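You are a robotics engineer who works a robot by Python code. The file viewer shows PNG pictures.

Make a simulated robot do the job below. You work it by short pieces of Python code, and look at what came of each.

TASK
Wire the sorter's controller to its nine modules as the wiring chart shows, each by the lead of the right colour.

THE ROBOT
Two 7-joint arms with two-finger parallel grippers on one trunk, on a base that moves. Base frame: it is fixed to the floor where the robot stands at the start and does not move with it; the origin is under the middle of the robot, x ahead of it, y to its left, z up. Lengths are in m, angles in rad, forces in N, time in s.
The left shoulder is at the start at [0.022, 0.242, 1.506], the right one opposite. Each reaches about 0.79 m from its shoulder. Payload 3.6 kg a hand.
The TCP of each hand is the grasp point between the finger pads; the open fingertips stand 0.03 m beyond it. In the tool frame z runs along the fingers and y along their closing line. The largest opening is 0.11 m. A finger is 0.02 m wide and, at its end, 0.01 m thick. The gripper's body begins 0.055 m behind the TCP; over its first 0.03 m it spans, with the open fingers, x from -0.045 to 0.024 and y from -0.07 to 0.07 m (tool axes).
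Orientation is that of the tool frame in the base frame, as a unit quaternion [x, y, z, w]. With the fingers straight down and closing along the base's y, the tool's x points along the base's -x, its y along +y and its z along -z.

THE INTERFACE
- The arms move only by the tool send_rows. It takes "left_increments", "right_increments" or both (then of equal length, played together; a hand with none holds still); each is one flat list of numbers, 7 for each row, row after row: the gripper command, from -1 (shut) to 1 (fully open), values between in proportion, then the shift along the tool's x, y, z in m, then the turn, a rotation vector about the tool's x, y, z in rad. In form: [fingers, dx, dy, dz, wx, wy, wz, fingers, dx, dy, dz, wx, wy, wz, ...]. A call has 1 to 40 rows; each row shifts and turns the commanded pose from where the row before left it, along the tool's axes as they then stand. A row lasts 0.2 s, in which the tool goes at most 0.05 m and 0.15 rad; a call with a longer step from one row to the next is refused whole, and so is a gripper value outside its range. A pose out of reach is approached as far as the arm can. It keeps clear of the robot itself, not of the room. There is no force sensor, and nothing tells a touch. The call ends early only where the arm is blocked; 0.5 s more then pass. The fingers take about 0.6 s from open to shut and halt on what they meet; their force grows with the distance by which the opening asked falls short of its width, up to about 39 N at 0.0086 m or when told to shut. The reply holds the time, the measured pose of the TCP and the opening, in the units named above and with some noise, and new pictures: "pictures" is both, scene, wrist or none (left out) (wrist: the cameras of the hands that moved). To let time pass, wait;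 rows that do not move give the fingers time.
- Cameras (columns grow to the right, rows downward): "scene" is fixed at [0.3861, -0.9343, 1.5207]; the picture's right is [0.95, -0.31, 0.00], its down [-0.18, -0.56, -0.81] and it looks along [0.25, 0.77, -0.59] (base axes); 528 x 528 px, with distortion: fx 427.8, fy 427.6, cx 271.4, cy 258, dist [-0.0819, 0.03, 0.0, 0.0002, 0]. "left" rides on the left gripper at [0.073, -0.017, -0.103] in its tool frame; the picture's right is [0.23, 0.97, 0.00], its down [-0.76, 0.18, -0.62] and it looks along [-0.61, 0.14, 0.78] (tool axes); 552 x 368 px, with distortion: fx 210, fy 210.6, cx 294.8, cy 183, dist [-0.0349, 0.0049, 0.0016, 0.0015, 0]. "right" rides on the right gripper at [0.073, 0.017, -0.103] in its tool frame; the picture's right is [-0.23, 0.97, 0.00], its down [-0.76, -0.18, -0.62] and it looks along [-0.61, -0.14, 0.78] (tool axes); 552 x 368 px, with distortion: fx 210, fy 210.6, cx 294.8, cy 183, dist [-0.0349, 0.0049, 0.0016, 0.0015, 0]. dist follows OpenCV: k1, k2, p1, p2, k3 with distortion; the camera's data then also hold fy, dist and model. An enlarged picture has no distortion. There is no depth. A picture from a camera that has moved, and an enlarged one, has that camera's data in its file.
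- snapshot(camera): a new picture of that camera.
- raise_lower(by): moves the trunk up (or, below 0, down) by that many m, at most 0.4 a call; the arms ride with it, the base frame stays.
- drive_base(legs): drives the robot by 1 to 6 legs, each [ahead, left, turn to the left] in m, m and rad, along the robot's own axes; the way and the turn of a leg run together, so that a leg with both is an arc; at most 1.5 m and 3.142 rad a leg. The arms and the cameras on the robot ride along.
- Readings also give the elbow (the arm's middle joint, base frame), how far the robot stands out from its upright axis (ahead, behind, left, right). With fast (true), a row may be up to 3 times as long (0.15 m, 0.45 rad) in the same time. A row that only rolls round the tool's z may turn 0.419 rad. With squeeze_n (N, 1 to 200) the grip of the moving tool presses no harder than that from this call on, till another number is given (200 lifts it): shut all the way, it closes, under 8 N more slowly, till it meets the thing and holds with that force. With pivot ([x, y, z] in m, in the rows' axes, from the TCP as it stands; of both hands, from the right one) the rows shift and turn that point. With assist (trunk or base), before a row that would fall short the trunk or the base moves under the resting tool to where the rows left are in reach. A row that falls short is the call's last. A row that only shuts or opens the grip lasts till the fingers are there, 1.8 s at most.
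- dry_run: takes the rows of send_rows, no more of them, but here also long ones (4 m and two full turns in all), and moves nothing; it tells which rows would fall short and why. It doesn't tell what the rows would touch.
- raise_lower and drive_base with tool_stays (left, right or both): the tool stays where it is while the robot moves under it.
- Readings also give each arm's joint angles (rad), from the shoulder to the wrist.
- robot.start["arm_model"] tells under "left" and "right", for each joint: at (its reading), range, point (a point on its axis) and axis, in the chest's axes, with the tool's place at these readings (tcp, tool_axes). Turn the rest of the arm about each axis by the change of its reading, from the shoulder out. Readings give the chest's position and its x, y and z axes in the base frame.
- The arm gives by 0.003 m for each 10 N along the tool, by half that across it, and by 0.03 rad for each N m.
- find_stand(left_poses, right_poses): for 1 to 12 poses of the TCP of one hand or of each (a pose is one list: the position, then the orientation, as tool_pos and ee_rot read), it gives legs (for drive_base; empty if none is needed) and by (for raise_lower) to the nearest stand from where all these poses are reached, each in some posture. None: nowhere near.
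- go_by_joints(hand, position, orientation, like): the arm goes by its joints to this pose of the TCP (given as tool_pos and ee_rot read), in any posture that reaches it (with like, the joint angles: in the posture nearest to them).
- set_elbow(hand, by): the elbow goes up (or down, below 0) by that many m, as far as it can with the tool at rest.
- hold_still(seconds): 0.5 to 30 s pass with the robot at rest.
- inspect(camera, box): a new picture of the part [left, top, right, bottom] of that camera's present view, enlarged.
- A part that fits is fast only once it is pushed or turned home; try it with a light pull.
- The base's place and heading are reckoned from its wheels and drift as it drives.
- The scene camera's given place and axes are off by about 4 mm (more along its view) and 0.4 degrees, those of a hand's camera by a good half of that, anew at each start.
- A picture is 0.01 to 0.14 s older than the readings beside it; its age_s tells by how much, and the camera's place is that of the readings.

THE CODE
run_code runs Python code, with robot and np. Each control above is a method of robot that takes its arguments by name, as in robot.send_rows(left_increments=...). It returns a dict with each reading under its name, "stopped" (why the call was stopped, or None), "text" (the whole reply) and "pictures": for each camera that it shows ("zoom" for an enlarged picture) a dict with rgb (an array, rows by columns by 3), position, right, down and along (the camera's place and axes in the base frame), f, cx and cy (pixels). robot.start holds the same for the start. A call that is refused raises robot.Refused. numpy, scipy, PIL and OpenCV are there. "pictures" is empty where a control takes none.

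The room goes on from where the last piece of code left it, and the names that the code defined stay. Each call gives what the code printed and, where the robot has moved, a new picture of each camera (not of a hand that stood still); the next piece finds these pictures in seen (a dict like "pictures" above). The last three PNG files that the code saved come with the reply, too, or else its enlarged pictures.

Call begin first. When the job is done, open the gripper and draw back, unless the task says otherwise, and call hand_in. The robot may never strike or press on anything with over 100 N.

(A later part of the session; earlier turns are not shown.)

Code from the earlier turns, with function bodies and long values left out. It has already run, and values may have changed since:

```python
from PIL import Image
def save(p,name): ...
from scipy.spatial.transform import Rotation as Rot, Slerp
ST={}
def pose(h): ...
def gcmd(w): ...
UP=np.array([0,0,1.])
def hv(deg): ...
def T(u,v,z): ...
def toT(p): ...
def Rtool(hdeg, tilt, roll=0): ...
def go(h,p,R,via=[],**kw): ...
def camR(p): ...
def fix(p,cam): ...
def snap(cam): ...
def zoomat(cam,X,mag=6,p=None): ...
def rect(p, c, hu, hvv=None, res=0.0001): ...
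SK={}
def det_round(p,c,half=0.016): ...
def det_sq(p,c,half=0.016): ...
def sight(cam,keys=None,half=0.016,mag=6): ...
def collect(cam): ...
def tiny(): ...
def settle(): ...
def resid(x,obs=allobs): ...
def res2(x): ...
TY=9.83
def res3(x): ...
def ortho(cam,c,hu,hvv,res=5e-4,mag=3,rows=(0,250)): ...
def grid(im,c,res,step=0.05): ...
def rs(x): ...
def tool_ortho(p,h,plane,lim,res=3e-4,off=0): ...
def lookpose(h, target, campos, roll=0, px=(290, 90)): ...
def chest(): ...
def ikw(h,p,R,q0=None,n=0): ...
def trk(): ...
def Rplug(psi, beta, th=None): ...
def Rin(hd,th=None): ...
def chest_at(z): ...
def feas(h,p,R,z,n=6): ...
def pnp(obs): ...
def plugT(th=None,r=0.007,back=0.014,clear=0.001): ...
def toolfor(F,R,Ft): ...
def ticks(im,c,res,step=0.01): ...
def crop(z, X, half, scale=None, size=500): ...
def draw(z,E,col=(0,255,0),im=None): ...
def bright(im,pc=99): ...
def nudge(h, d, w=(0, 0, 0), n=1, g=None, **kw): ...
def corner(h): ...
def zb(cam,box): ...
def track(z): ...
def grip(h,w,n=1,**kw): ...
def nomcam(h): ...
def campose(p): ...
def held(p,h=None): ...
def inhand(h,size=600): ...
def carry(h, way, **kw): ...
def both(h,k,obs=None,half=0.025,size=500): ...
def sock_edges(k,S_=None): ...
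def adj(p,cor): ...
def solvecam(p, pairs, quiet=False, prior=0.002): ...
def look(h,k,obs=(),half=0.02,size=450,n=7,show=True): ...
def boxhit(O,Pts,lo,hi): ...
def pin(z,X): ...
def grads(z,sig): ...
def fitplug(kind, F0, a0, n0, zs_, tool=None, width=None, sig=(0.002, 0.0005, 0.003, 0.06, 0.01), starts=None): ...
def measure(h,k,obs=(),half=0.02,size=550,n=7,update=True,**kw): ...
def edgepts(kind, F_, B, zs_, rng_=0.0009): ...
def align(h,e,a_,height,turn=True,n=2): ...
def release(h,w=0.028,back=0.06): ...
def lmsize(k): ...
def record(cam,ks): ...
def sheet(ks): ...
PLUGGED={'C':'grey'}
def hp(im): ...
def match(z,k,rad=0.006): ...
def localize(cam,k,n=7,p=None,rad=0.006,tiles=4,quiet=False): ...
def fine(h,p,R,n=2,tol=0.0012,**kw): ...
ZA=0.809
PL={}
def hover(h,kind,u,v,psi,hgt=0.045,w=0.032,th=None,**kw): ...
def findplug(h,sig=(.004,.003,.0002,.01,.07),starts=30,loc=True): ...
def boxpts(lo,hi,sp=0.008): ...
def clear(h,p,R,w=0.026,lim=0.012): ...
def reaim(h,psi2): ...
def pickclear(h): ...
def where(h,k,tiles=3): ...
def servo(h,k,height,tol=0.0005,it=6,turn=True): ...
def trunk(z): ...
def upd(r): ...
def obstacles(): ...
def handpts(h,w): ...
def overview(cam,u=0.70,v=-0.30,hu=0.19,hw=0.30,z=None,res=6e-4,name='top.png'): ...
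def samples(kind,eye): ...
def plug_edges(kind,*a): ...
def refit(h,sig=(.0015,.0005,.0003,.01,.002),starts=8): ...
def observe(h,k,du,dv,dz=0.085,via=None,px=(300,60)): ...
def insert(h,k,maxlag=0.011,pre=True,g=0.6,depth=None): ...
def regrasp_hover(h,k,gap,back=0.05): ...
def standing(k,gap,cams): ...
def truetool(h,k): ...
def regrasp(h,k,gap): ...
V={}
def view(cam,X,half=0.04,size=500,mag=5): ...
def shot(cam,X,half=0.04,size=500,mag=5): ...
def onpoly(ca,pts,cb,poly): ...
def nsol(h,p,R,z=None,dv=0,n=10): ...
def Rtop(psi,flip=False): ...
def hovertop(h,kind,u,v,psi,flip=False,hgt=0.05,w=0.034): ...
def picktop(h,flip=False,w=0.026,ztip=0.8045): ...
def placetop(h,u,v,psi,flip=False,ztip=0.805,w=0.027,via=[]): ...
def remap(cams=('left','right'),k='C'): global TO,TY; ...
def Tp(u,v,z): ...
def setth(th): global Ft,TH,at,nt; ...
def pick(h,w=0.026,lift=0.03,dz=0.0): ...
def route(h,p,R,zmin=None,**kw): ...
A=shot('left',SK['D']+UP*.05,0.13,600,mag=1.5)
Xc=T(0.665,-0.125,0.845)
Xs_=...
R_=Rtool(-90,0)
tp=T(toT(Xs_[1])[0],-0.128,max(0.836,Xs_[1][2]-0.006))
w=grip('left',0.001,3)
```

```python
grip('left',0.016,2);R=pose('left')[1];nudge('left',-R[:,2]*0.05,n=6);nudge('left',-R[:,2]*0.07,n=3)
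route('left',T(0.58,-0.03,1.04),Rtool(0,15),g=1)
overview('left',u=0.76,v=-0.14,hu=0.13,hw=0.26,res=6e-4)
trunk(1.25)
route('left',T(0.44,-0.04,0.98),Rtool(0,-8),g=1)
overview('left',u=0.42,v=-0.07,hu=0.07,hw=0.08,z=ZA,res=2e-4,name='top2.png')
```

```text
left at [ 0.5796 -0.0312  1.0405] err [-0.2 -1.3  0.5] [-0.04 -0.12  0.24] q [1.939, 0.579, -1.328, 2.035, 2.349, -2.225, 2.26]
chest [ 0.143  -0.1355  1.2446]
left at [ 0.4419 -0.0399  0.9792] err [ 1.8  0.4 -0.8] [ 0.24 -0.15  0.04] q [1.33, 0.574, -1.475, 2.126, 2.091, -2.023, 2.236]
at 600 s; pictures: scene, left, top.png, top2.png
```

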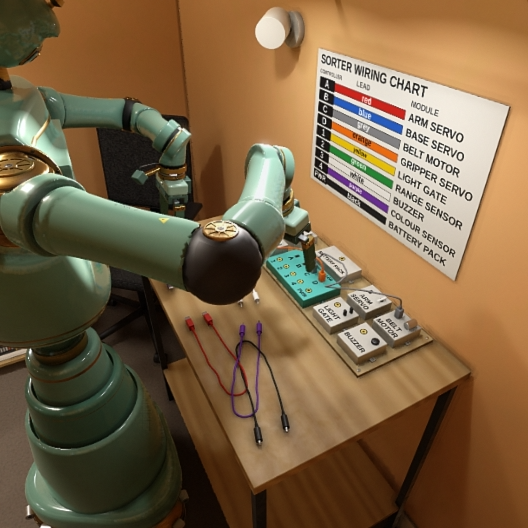

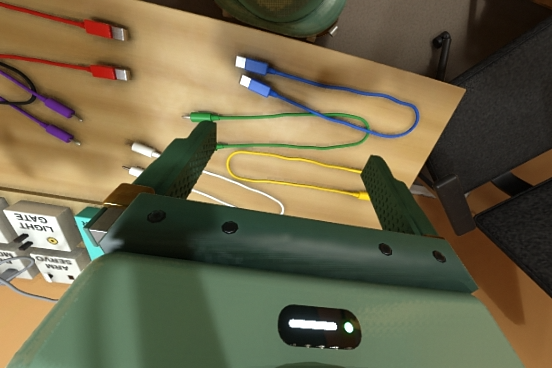

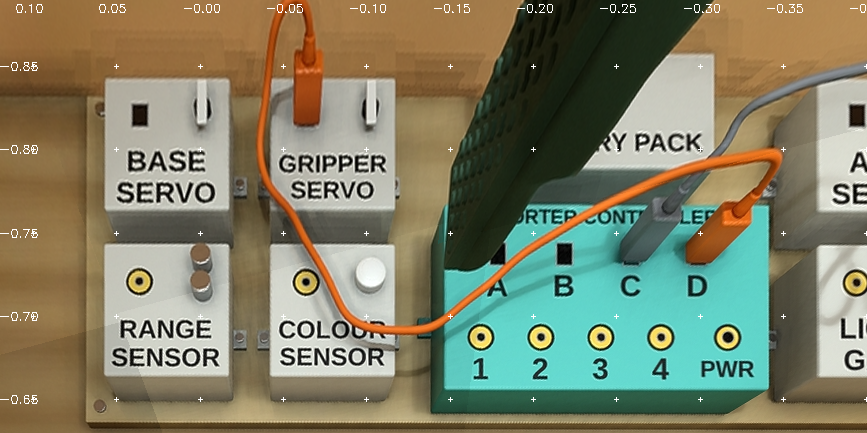

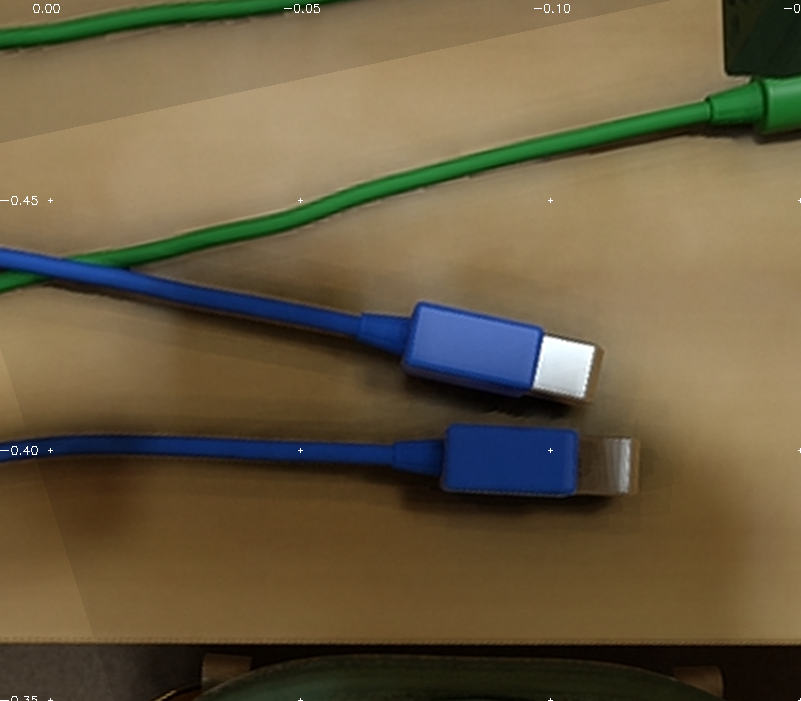

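```python
R_=Rtop(-101);tp=T(0.425,-0.059,0.8045)
route('left',tp+UP*0.075,R_,g=gcmd(0.014));fine('left',tp+UP*0.075,R_,n=1)
go('left',tp+UP*0.048,R_,step=0.01);settle();print(fine('left',tp+UP*0.048,R_,n=2))
c=view('left',tp,0.04,600,4);im=bright(c['rgb'])
p0,R0=campose(c);E=[np.array([p0+R0@[x,s*y,0.03]-UP*0.014 for x,y in[(-.01,.007),(.01,.007),(.01,.018),(-.01,.018),(-.01,.007)]]) for s in(1,-1)]
save(draw(c,E,im=np.ascontiguousarray(im)),'l1.png')
```

```text
left at [ 0.4253 -0.0582  0.8807] err [0.2 0.9 1.2] [-0.24  0.41 -0.45] q [0.648, 0.422, -1.103, 2.082, 1.648, -2.419, -2.683]
left at [ 0.4224 -0.0589  0.8529] err [-2.5 -0.3  0.4] [ 0.33  0.32 -0.04] q [0.564, 0.403, -1.08, 2.026, 1.504, -2.358, -2.787]
(array([-0.5, -0. ,  0.2]), array([-0.3, -0.2,  0.5]))
at 617 s; pictures: scene, left, l1.png
```

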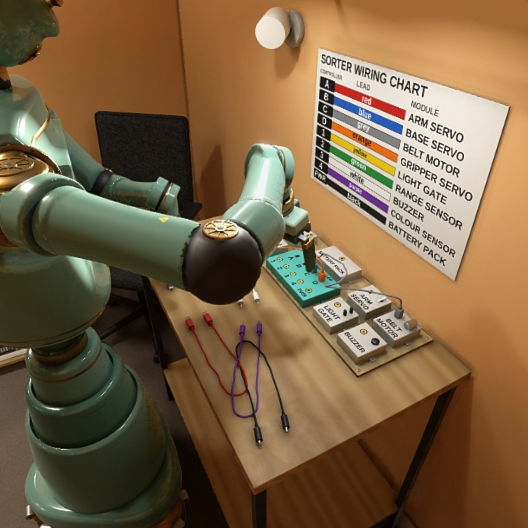

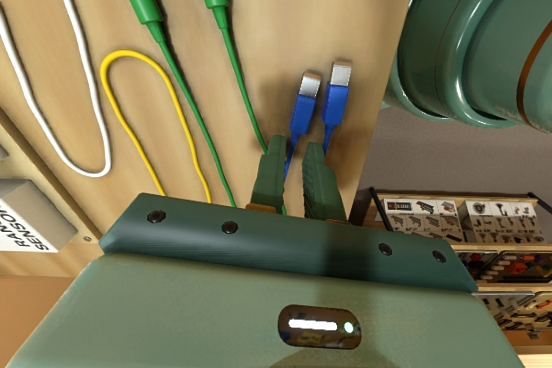

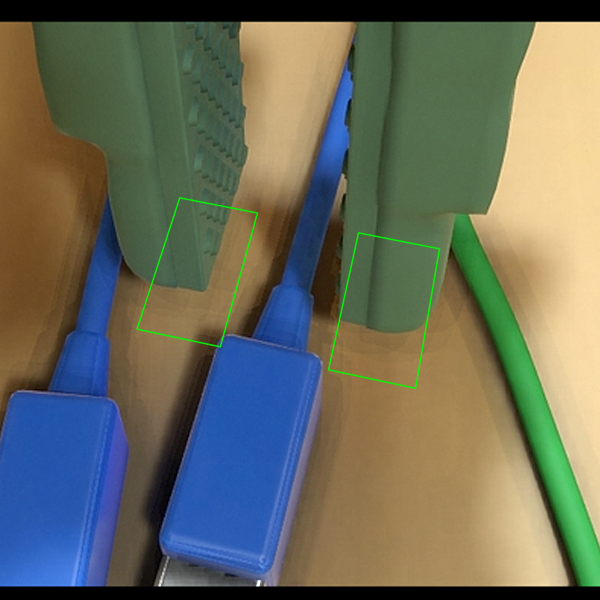

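```python
nudge('left',-UP*0.018+T(-0.0005,0.0005,0),n=4);settle();w=grip('left',0.0,3);print(w)
nudge('left',UP*0.03,n=3);settle();A=[shot('left',tp+UP*.03+T(0,-.015,0),0.04,mag=4)]
W=[(T(0.47,-0.05,0.90),Rtop(-70)),(T(0.52,-0.02,0.91),Rtop(-30)),(T(0.56,0.02,0.91),Rtop(10)),(T(0.59,0.05,0.90),Rtop(50)),(T(0.597,0.055,0.87),Rtop(88))]
go('left',*W[-1],via=W[:-1],step=0.02,ang=0.12);settle()
A+=[shot('left',T(0.597,0.075,0.84),0.04,mag=4)];save(np.hstack(A),'l1.png')
```

```text
0.0051
left at [0.5978 0.0519 0.872 ] err [ 1.4 -2.9  2. ] [ 0.31  0.18 -0.13] q [0.86, 0.525, -0.946, 1.538, 1.573, -2.047, -0.14]
at 628 s; pictures: scene, left, l1.png
```

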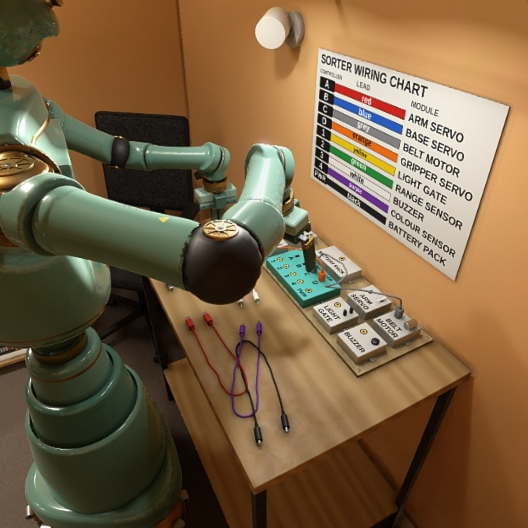

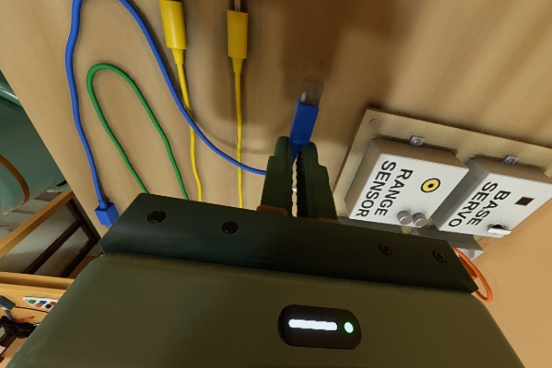

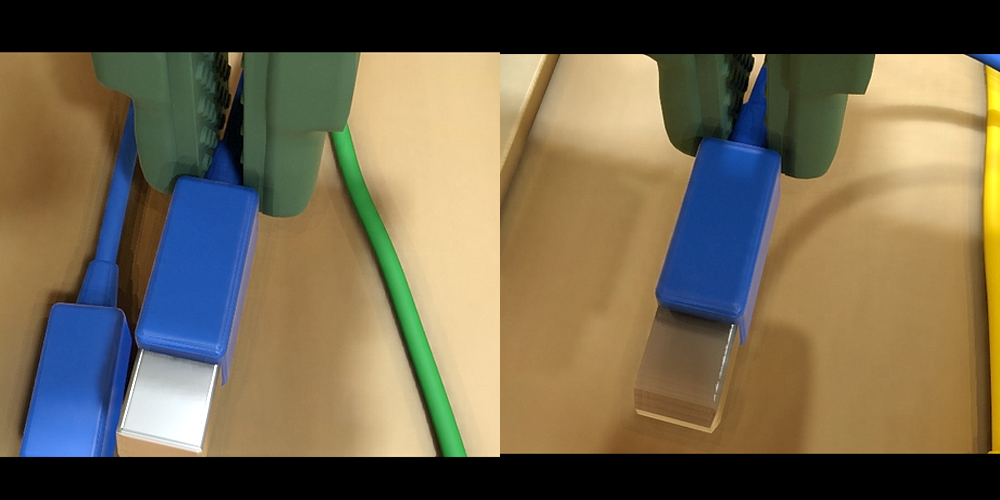

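```python
go('left',T(0.597,0.055,0.8355),Rtop(88),step=0.008);settle();grip('left',0.024,2);nudge('left',UP*0.07,n=4);settle()
route('left',T(0.52,0.03,1.03),Rtool(0,-5),g=1)
overview('left',u=0.51,v=0.02,hu=0.15,hw=0.20,z=ZA,res=5e-4)
```

```text
left at [0.5953 0.0536 0.8358] err [-1.4 -1.7  0.3] [-0.23 -0.26  0.2 ] q [0.805, 0.503, -0.944, 1.471, 1.459, -1.93, -0.236]
left at [0.5192 0.0287 1.0288] err [-0.5 -1.4 -1.2] [0.18 0.19 0.04] q [1.452, 0.742, -1.391, 1.983, 2.234, -2.094, 1.967]
at 637 s; pictures: scene, left, top.png
```

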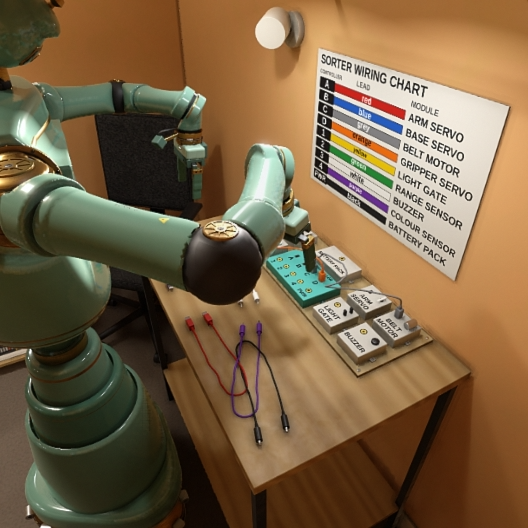

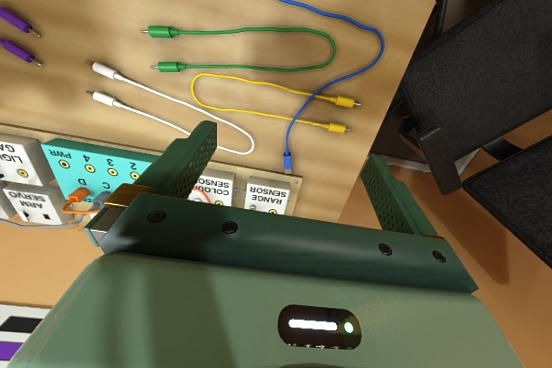

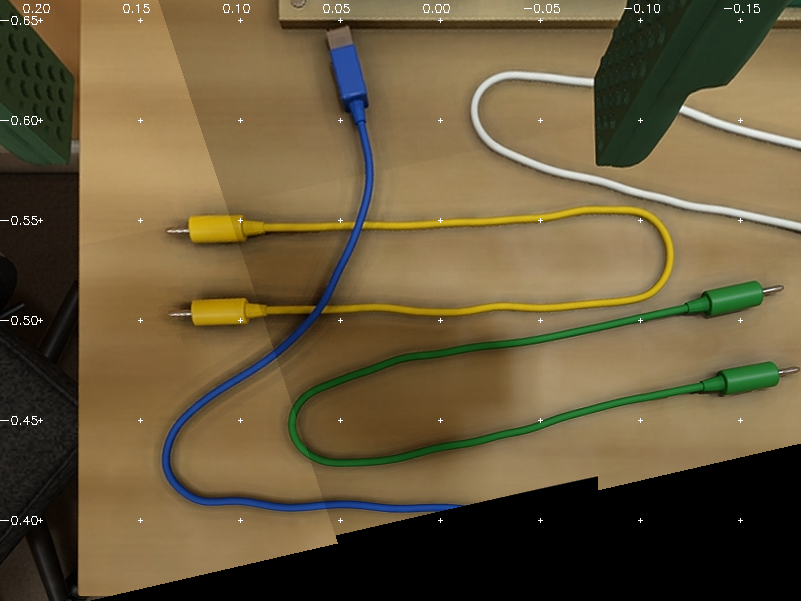

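```python
go('right',T(0.56,-0.40,1.04),Rtool(20,15))
hover('left','sq',0.400,-0.106,-90)
print(ST['left_elbow'],ST['stands out'])
```

```text
right at [ 0.5584 -0.4006  1.0402] err [-1.5 -0.9  0.2] [-0.24 -0.29  0.05] q [1.611, 1.068, -1.571, 2.065, 1.829, -1.585, 1.115]
left at [ 0.4001 -0.0692  0.8752] err [-0.5  3.1  2.5] [-0.26 -0.12 -0.18] q [0.518, 0.908, -1.199, 2.091, 1.546, -0.67, 2.48]
  fit 0.623 [-1.21 -2.87 -0.02] [ 0.1 -4.6]
  fit 0.623 [-1.2  -2.86 -0.02] [ 0.1 -4.6]
  fit 0.623 [-1.21 -2.86 -0.02] [ 0.1 -4.6]
plug [ 0.3971 -0.1048  0.809 ] -94.6
[0.2095, 0.3757, 1.0581] [0.498, 0.323, 0.541, 0.565]
at 644 s; pictures: scene, right, left, plug.png
```

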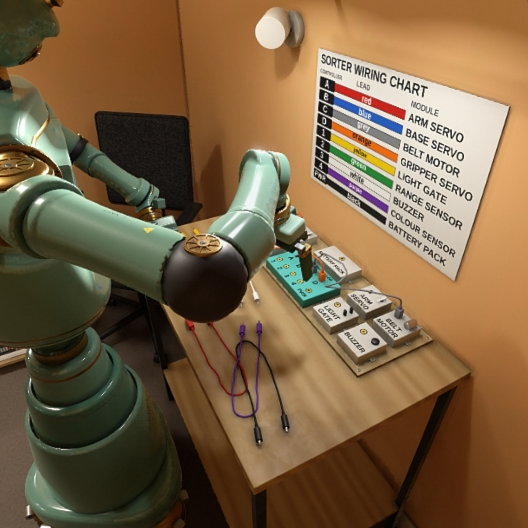

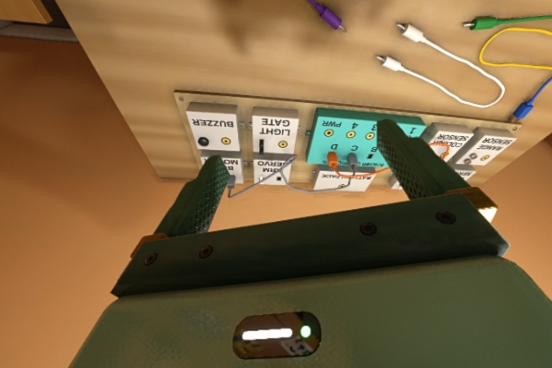

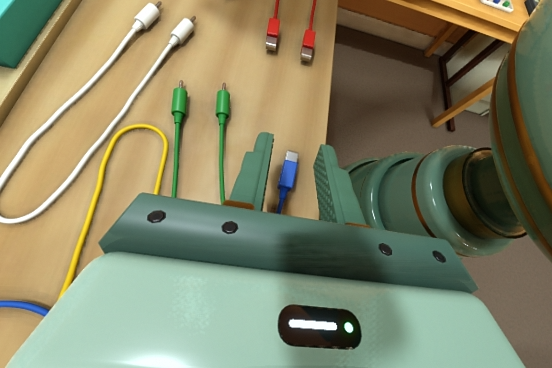

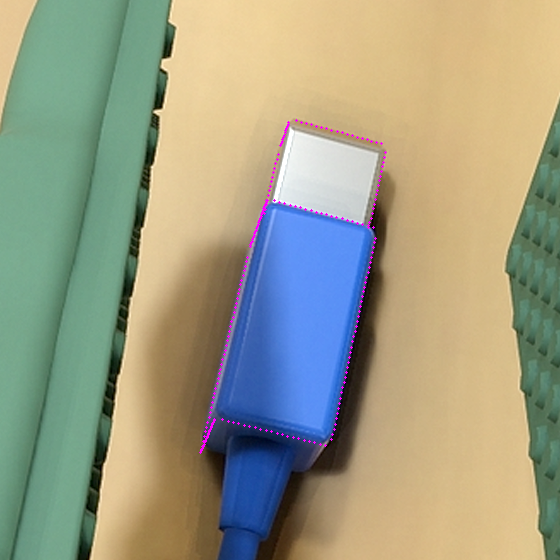

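```python
print(pickclear('left'))
if pick('left'):
    carry('left',[(T(0.44,-0.10,0.93),-95,50),(T(0.56,-0.14,0.96),-270,60),(T(0.64,-0.17,0.96),-270,90)],step=0.02,ang=0.12)
    trunk(1.11)
    observe('right','B',-0.22,-0.20,0.12)
    Xc=SK['B']+UP*0.04+T(0,0.03,0)
    save(np.hstack([shot('left',Xc,0.09,550,mag=2),shot('right',Xc,0.11,550,mag=2.5)]),'l1.png')
```

```text
[('fing', 'table', np.float64(1.7))]
left at [ 0.4014 -0.0726  0.843 ] err [ 1.8 -1.  -2.7] [-0.23  0.01  0.22] q [0.52, 0.846, -1.223, 1.958, 1.695, -0.703, 2.269]
FEW LANDMARKS left []
corner z 0.8035 off [-0.2 -1.9  0. ]
FEW LANDMARKS left []
corner z 0.8026 [-0.8  1.   0.8]
width 0.0119 0.0119
  fit 0.589 [ 0.22 -0.22  0.08] [ 0.2 -0. ]
  fit 0.586 [ 0.29 -0.21  0.  ] [ 0.1 -0.1]
  fit 0.583 [ 0.33 -0.22 -0.06] [ 0.2 -0.1]
in hand a,y,n [15.   0.2  6.5]
NOT MOVED left hand would fall short: row 2, 3, 4, 5, 6, 7, 8 (row 2: joint 7 at its end (1 is at the shoulder); short by 0.036 m and 0.262 rad; another posture of the arm reaches the last pose; with assist the robot looks for a place from which the rows are in reach)
chest [ 0.1858 -0.135   1.1108]
right at [ 0.6215 -0.3432  0.9726] err [ 0.3 -0.4 -1.1] [0.25 0.01 0.08] q [1.372, 1.283, -1.265, 2.248, 1.246, -0.588, 0.522]
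Traceback (most recent call last):
  File "code69", line 7, in shot
    def shot(cam,X,half=0.04,size=500,mag=5): return bright(view(cam,X,half,size,mag)['rgb'])
                                                            ~~~~^^^^^^^^^^^^^^^^^^^^^
  File "code69", line 4, in view
    c=crop(zoomat(cam,X,mag),X,half,size=size)
  File "code30", line 20, in crop
    u,v=proj(z,X);d=(np.asarray(X)-z['position'])@z['along'];hp=half/d*z['f'];s=size/2/hp
        ~~~~^^^^^
  File "code4", line 14, in proj
    X=np.atleast_2d(X)-np.array(p['position'])
                                ~^^^^^^^^^^^^
TypeError: 'NoneType' object is not subscriptable
at 660 s; pictures: scene, right, left, held.png
```

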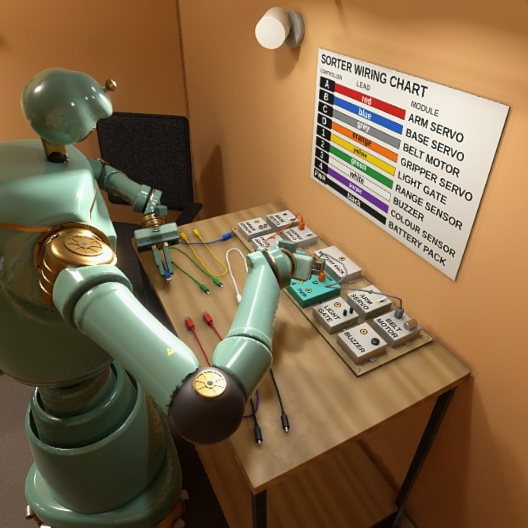

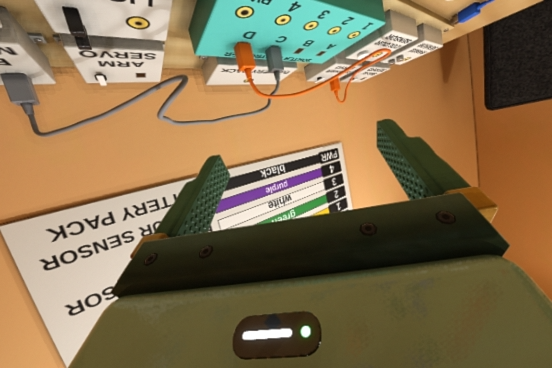

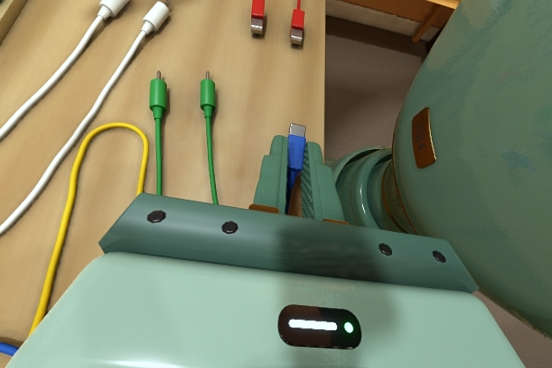

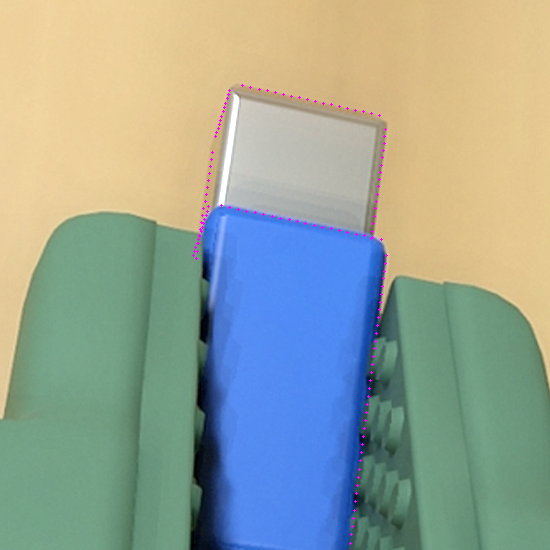

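```python
_go=go
def go(h,p,R,via=[],**kw):
    r=_go(h,p,R,via=via,**kw)
    if r is None or r['stopped']: raise RuntimeError('move not completed')
    return r
trunk(1.2)
cands=[[(T(0.44,-0.10,0.92),-120,15),(T(0.50,-0.12,0.95),-180,45),(T(0.56,-0.14,0.96),-270,60),(T(0.64,-0.17,0.96),-270,90)],
 [(T(0.48,-0.10,0.92),-100,10),(T(0.54,-0.12,0.96),-150,40),(T(0.58,-0.14,0.96),-270,60),(T(0.64,-0.17,0.96),-270,90)]]
for W in cands: print(carry('left',W,test=True))
print(ST['left_joint angles']);tiny()
```

```text
chest [ 0.1553 -0.1345  1.2   ]
every row is in reach
every row is in reach
[0.597, 0.937, -1.197, 2.189, 1.583, -0.763, 2.539]
at 662 s; pictures: scene, t.png
```

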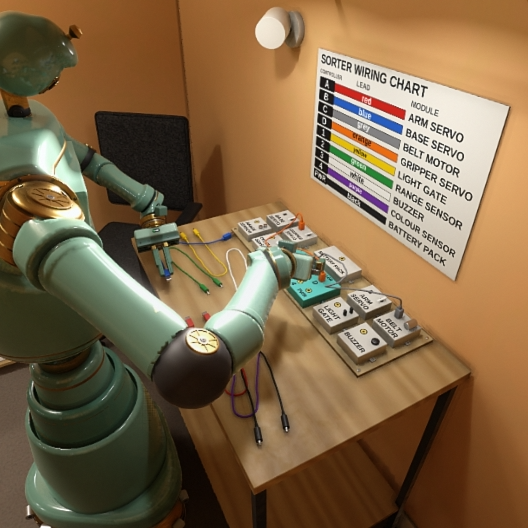

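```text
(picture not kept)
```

```python
carry('left',cands[0],step=0.02,ang=0.12)
trunk(1.11);settle()
Xc=SK['B']+UP*0.04+T(0,0.03,0)
save(np.hstack([shot('left',Xc,0.09,550,mag=2),shot('right',Xc,0.11,550,mag=2.5)]),'l1.png')
```

```text
left at [ 0.6415 -0.1509  0.9958] err [1.6 0.5 2. ] [ 0.15 -0.1   0.07] q [1.014, 0.091, -0.583, 1.464, 1.759, -2.096, 0.019]
chest [ 0.1865 -0.1354  1.1106]
at 673 s; pictures: scene, left, l1.png
```

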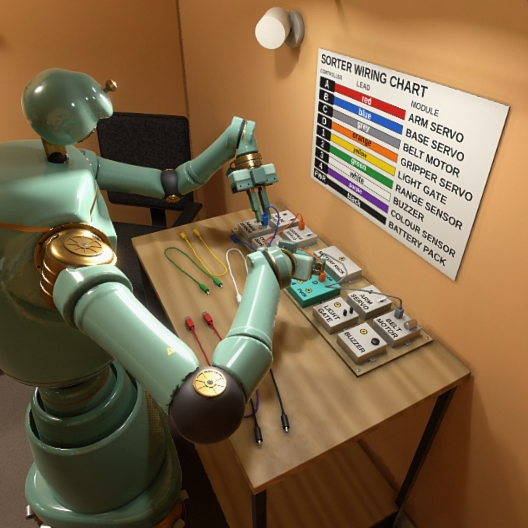

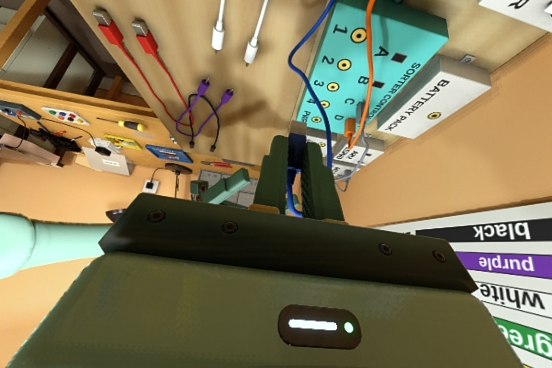

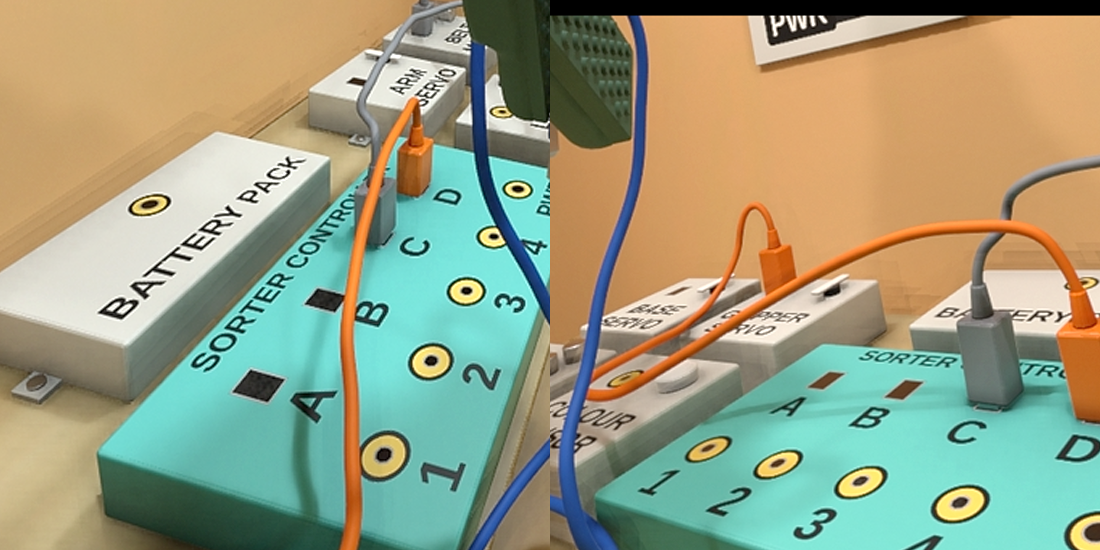

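```python
carry('left',[(SK['B']+T(0.008,0.005,0.11),-270,90),(SK['B']+T(0.006,0.002,0.04),-270,90)],step=0.015)
e,a_,n_=measure('left','B',['right'],sig=(.0015,.0005,.0015,.04,.003),starts=6)
```

```text
left at [ 0.7434 -0.1947  0.9134] err [-0.1 -0.5  2.1] [-0.01 -0.06  0.22] q [1.34, -0.103, -0.564, 0.906, 1.607, -1.901, -0.307]
  loc left 20 shift [-2.1  1.2 -0.9] turn [-0.13 -0.05  0.07] px 0.72
  loc right 26 shift [-0.7  0.4  0.3] turn [ 0.02 -0.15 -0.01] px 0.38
  fit 0.509 [0.49 0.01 2.6 ] [3.7 0. ]
  fit 0.508 [0.52 0.01 2.59] [3.4 0. ]
  fit 0.507 [0.52 0.19 2.59] [ 3.6 -0.2]
tip - socket [ 5.85  6.73 27.83] axis [ 0.002  0.064 -0.998] | in hand a,n from corner 15.5 9.1 pitch 3.9
at 676 s; pictures: scene, left, both.png
```

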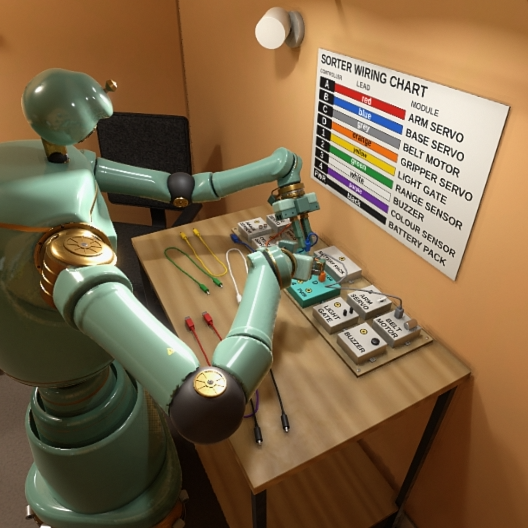

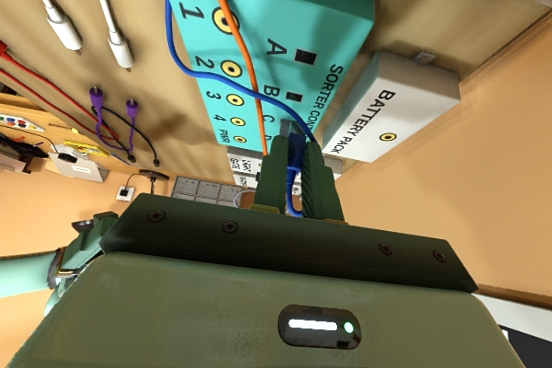

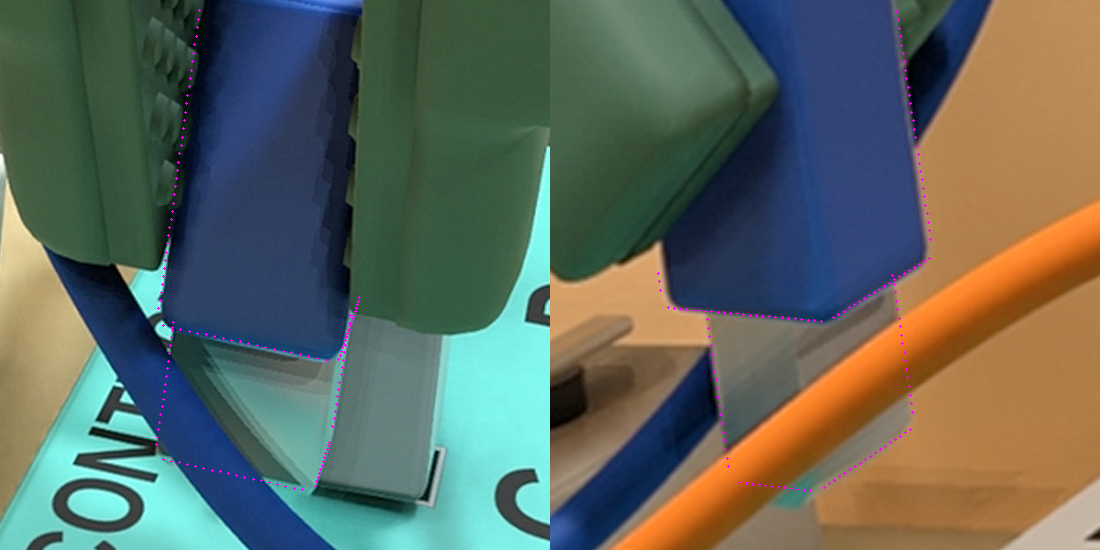

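```python
align('left',e,a_,0.02,n=3);e,a_,n_=where('left','B');align('left',e,a_,0.006,turn=False,n=3)
print(toT(where('left','B')[0])*1000)
save(np.hstack([shot('left',SK['B']+UP*.01,0.035,550,mag=4),shot('right',SK['B']+UP*.015,0.045,550,mag=5)]),'l1.png')
```

```text
[0.6234 0.8066 4.5144]
at 680 s; pictures: scene, left, l1.png
```

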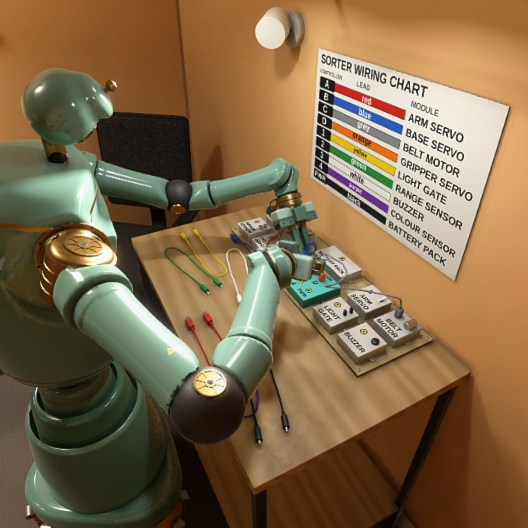

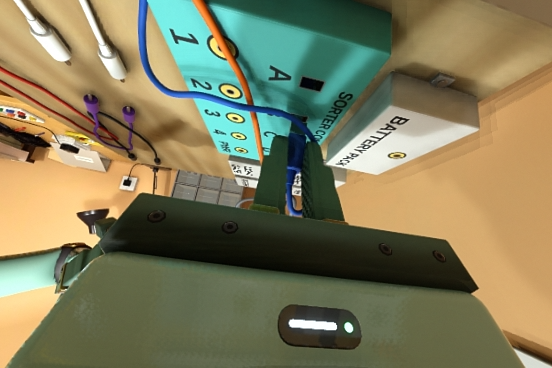

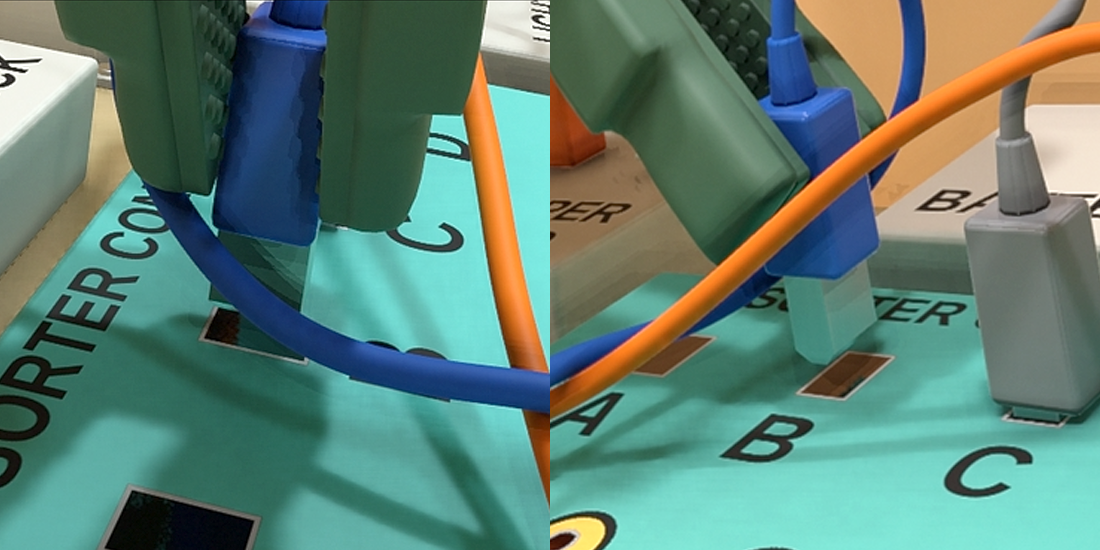

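```python
ok=insert('left','B',pre=False);print(ok)
e,a_,n_=look('left','B',['right'])
```

```text
[(0.0, [-0.5, 0.6, 3.1]), (0.0, [0.6, 0.2, 2.8]), (0.0, [0.6, 0.7, 0.1]), (0.7, [-0.5, -0.1, -2.2]), (0.8, [0.1, -0.1, -6.1]), (3.3, [-0.0, -0.1, -7.6]), (3.9, [-0.3, -0.1, -11.0]), (5.6, [-0.2, -0.2, -12.5]), (7.5, [-0.2, -0.2, -12.6])]
lag 7.5 deepest -12.57 under a light pull [ -0.21  -0.05 -12.39]
True
  loc left 18 shift [-1.4  2.4 -0. ] turn [-0.09 -0.01  0.2 ] px 0.87
tip - socket [ -0.18  -0.11 -12.37] axis [-0.004  0.005 -1.   ] n [-0.006  1.     0.005]
  loc right 24 shift [-0.6  0.4  0.2] turn [ 0.03 -0.15 -0.01] px 0.29
at 693 s; pictures: scene, left, both.png
```

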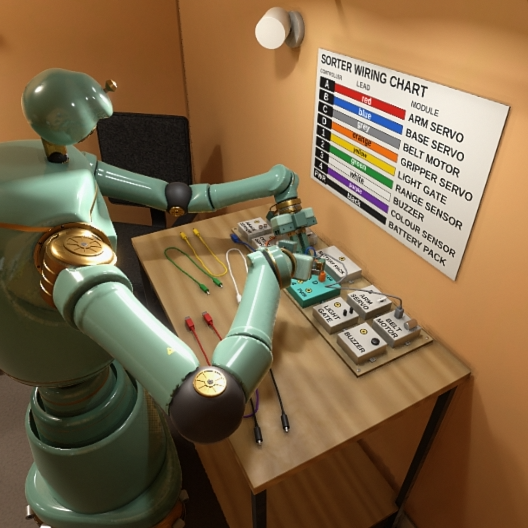

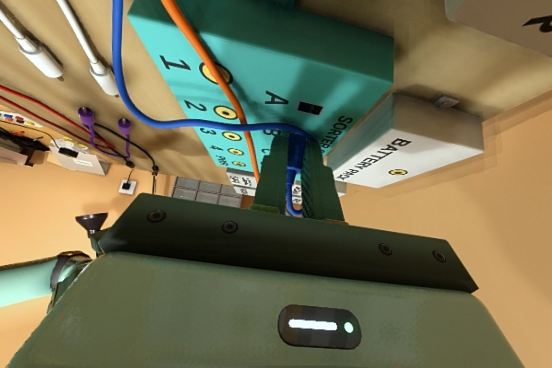

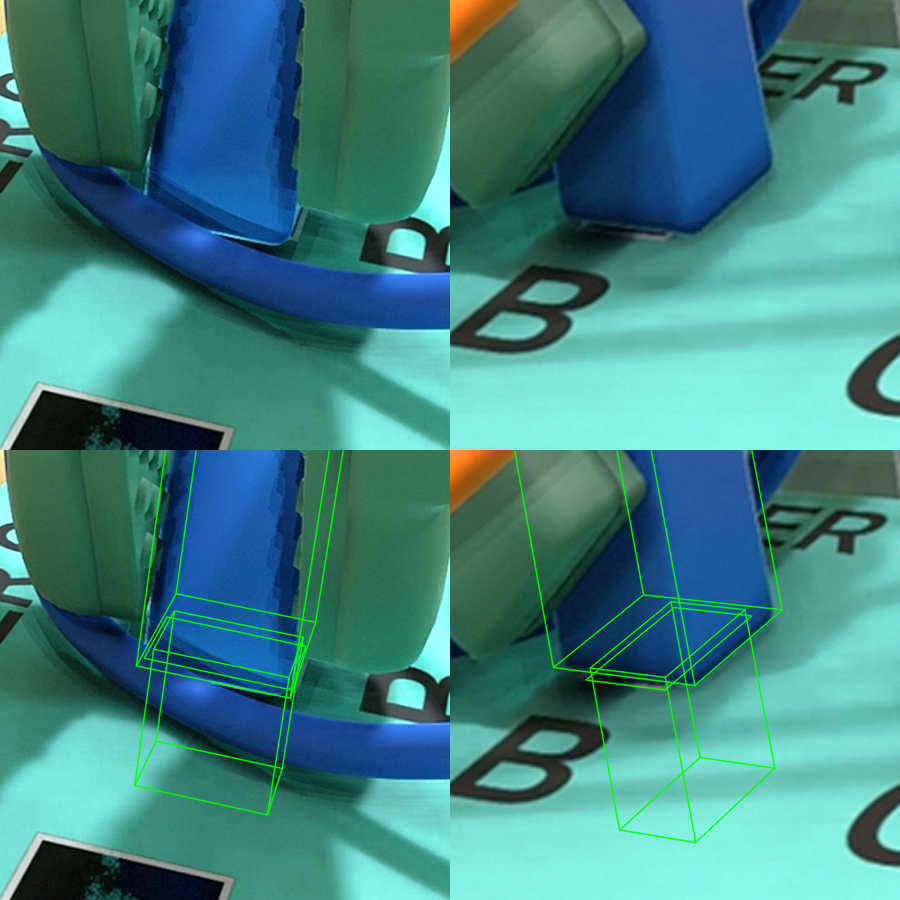

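```python
release('left',0.024,0.07);PLUGGED['B']='blue'
nudge('left',T(-0.02,0.02,0.04),n=3);settle()
save(np.hstack([shot('right',SK[k]+UP*.008,0.018,400,mag=6) for k in'BCD']),'l1.png')
route('left',T(0.58,-0.02,1.04),Rtool(0,10),g=1)
overview('left',u=0.67,v=-0.06,hu=0.2,hw=0.24,z=0.815,res=6e-4)
```

```text
left at [ 0.5784 -0.0209  1.0393] err [-1.4 -1.1 -0.7] [-0.08  0.21  0.07] q [1.955, 0.599, -1.344, 1.986, 2.44, -2.227, 2.213]
at 704 s; pictures: scene, left, l1.png, top.png
```

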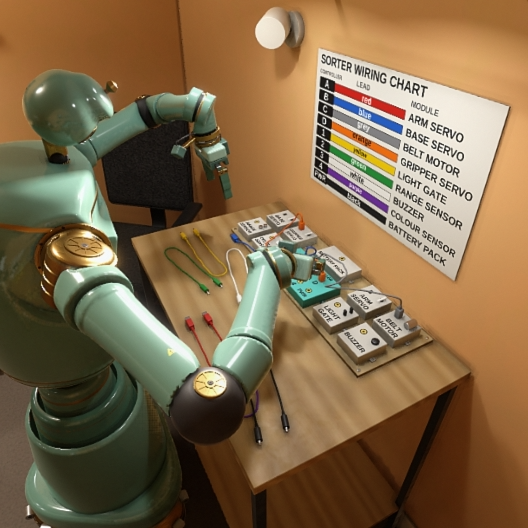

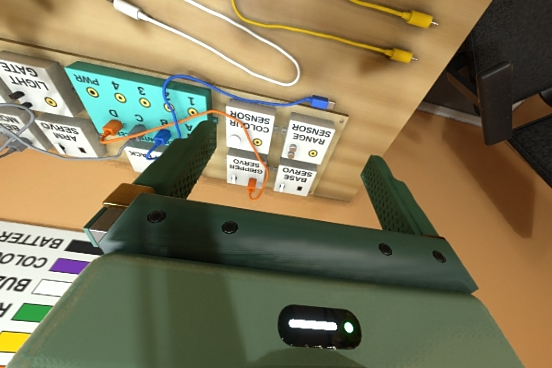

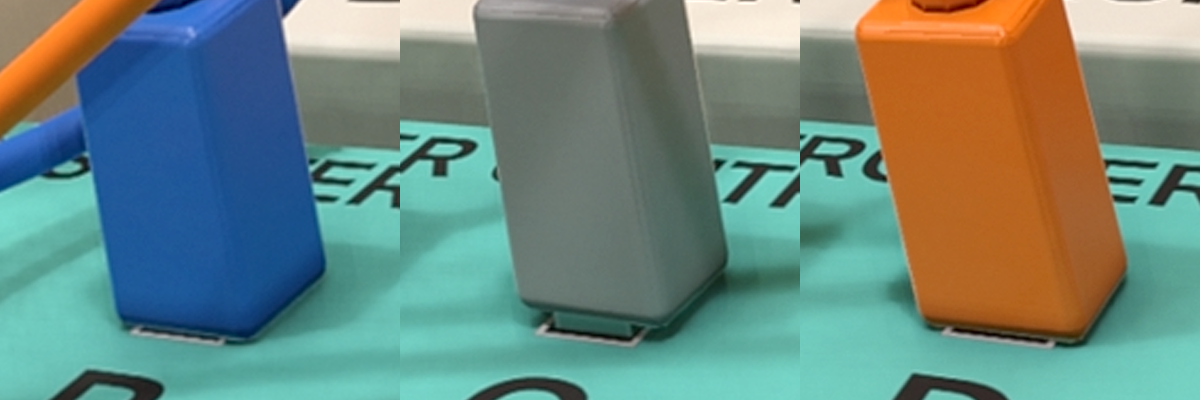

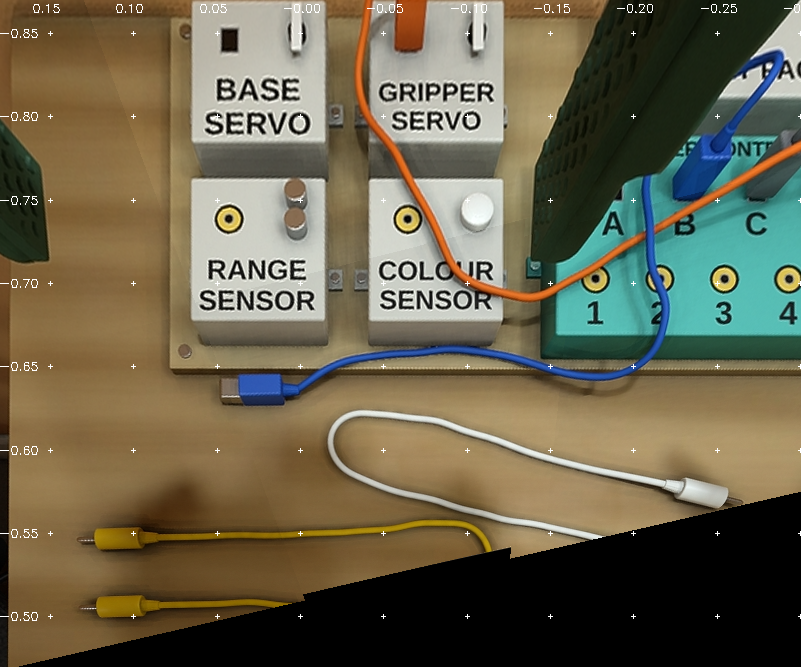

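```python
route('right',T(0.55,-0.38,1.03),Rtool(10,15),g=1)
trunk(1.17)
hovertop('left','sq2',0.639,0.035,90)
a=PL['left'];PL['left']=('sq',)+a[1:];Image.open('plug.png').save('plug2.png');findplug('left');PL['left']=a
save(np.hstack([np.array(Image.open('plug2.png')),np.array(Image.open('plug.png'))]),'plug.png');import os;os.remove('plug2.png')
```

```text
right at [ 0.5497 -0.3805  1.0316] err [-0.2 -0.6  1.6] [ 0.1   0.09 -0.41] q [2.051, 1.058, -1.457, 2.231, 2.3, -1.97, 1.639]
chest [ 0.1644 -0.1357  1.1714]
left at [0.6419 0.0221 0.8855] err [2.7 1.6 0.5] [-0.09  0.07  0.15] q [1.131, 0.468, -0.96, 1.552, 1.864, -2.309, 0.145]
  fit 0.430 [ 4.35 -2.62  0.06] [0.  0.8]
  fit 0.429 [ 4.33 -2.62 -0.01] [0.1 0.7]
  fit 0.389 [4.27 0.76 0.04] [-0.1  2.1]
plug [0.6416 0.0393 0.8091] 90.8
  fit 0.613 [0.64 1.77 0.09] [ 0.  -0.1]
  fit 0.613 [ 0.61  1.76 -0.01] [-0.1 -0. ]
  fit 0.613 [ 0.59  1.75 -0.04] [-0.1 -0.1]
plug [0.6398 0.04   0.8091] 90.7
at 714 s; pictures: scene, right, left, plug.png
```

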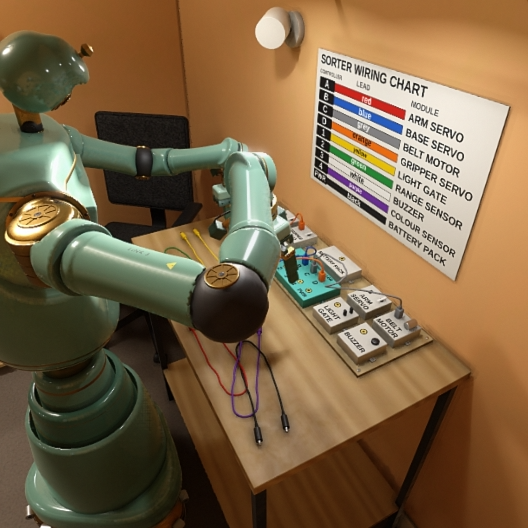

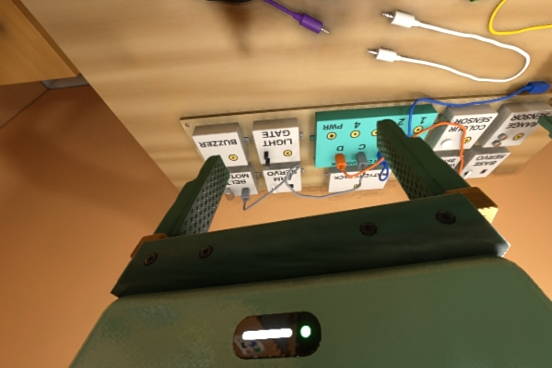

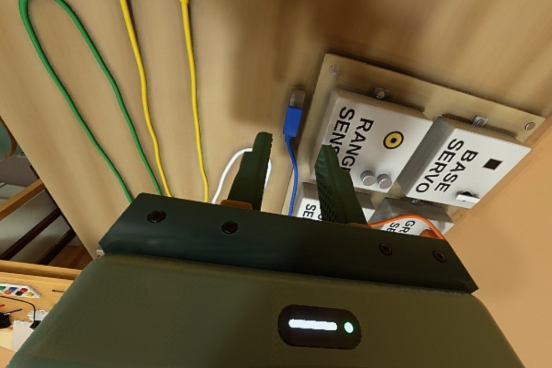

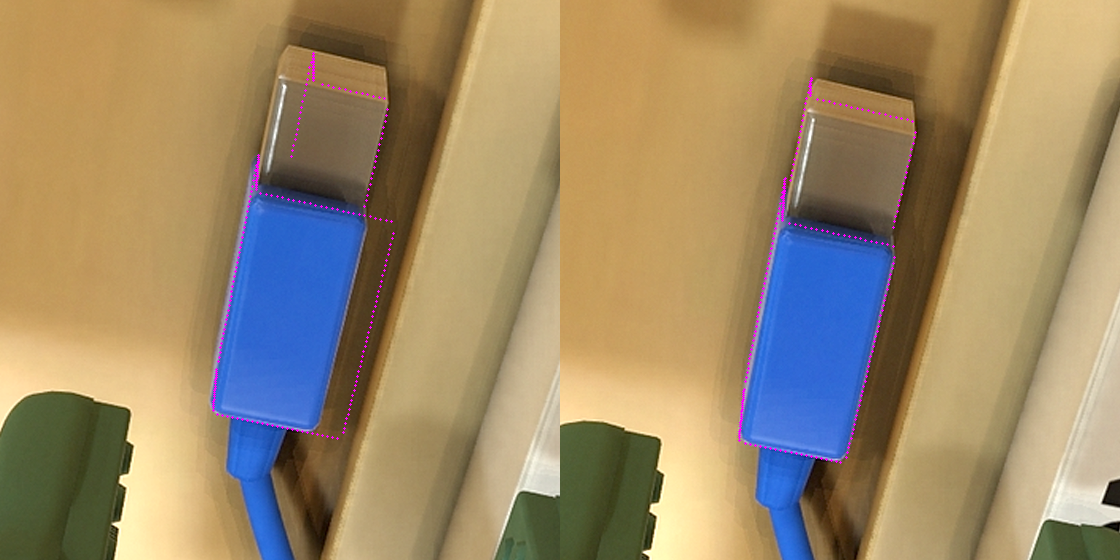

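```python
def leanR(R,psi,deg): return Rot.from_rotvec(hv(TY+psi)*np.radians(deg)).as_matrix()@R
def pinchhigh(h,F,psi,lean,w=0.020,ztip=0.8105):
    R=leanR(Rtop(psi),psi,lean);tp=F-hv(TY+psi)*0.013;tp[2]=ztip;p=tp-R[:,2]*0.03
    print(toT(R[:,2]),clear(h,p,R,w,0.008))
    go(h,p+UP*0.035,R,g=gcmd(w));settle();go(h,p+UP*0.012,R,step=0.008);settle()
    for i in range(3):
        p0,R0=truetool(h,F);d=p+UP*0.012-p0;print((toT(d)*1000).round(1))
        if np.linalg.norm(d[:2])<0.0012: break
        nudge(h,d*0.8);settle();d=d*0.2
    nudge(h,d*[0,0,1]-UP*0.012,n=3);settle();p0,R0=truetool(h,F);print('tips',toT(p0+R0[:,2]*.03))
    grip(h,0.016);wd=grip(h,0,2);nudge(h,UP*0.02,n=3);settle();print(wd,ST[h+'_width'])
def rollplace(h,u,v,psi,deg,hc=0.017):
    c=T(u,v,0.801+hc)-hv(TY+psi)*0.013;R0=Rtop(psi);R=leanR(R0,psi,deg);p=c-R[:,2]*0.0315
    print(toT(R[:,2]),clear(h,p,R,0.016,0.02))
    W=[(c+UP*0.03-leanR(R0,psi,deg*t)[:,2]*0.0315,leanR(R0,psi,deg*t)) for t in(0,.33,.66,1)]
    go(h,p+UP*0.008,R,via=W,step=0.015,ang=0.1);settle()
    p0,_=truetool(h,c);d=p-p0;print((toT(d)*1000).round(1));nudge(h,d*[0,0,1],n=3);settle()
    y=R[:,1]*np.sign(R[2,1])
    for w in(0.017,0.022,0.028): nudge(h,y*0.0028,g=gcmd(w),n=2)
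    settle();nudge(h,-R[:,2]*0.03,n=5);nudge(h,UP*0.05-R[:,2]*0.01,n=3);settle()
pinchhigh('left',T(0.6398,0.040,ZA),90.5,-5)
rollplace('left',0.582,0.065,90,-58)
save(shot('left',T(0.585,0.055,ZA),0.04,mag=4),'l1.png')
```

```text
[ 0.0872  0.0008 -0.9962] [('fing', 'rangem', np.float64(1.0)), ('fing', 'plate', np.float64(4.5)), ('fing', 'table', np.float64(7.7))]
left at [0.6371 0.0269 0.8767] err [-0.2 -0.1  1.3] [ 0.05 -0.2   0.15] q [1.052, 0.51, -0.93, 1.662, 1.717, -2.236, 0.12]
left at [0.6367 0.0262 0.851 ] err [-0.4 -0.9 -1.4] [-0.04  0.04 -0.27] q [0.99, 0.48, -0.904, 1.621, 1.621, -2.187, 0.045]
[ 1.5 -0.2  0.9]
[0.2 0.2 0.1]
tips [0.6386 0.0282 0.8107]
0.0121 0.0119
[ 0.848  -0.     -0.5299] [('fing', 'table', np.float64(1.2)), ('body', 'table', np.float64(10.4))]
left at [0.5537 0.0517 0.8433] err [-1.6 -0.5  0.6] [0.08 0.   0.23] q [0.464, 0.826, -1.073, 2.269, 0.126, -1.555, 0.218]
FEW LANDMARKS left []
[  0.9   0.5 -10.3]
at 735 s; pictures: scene, left, l1.png
```

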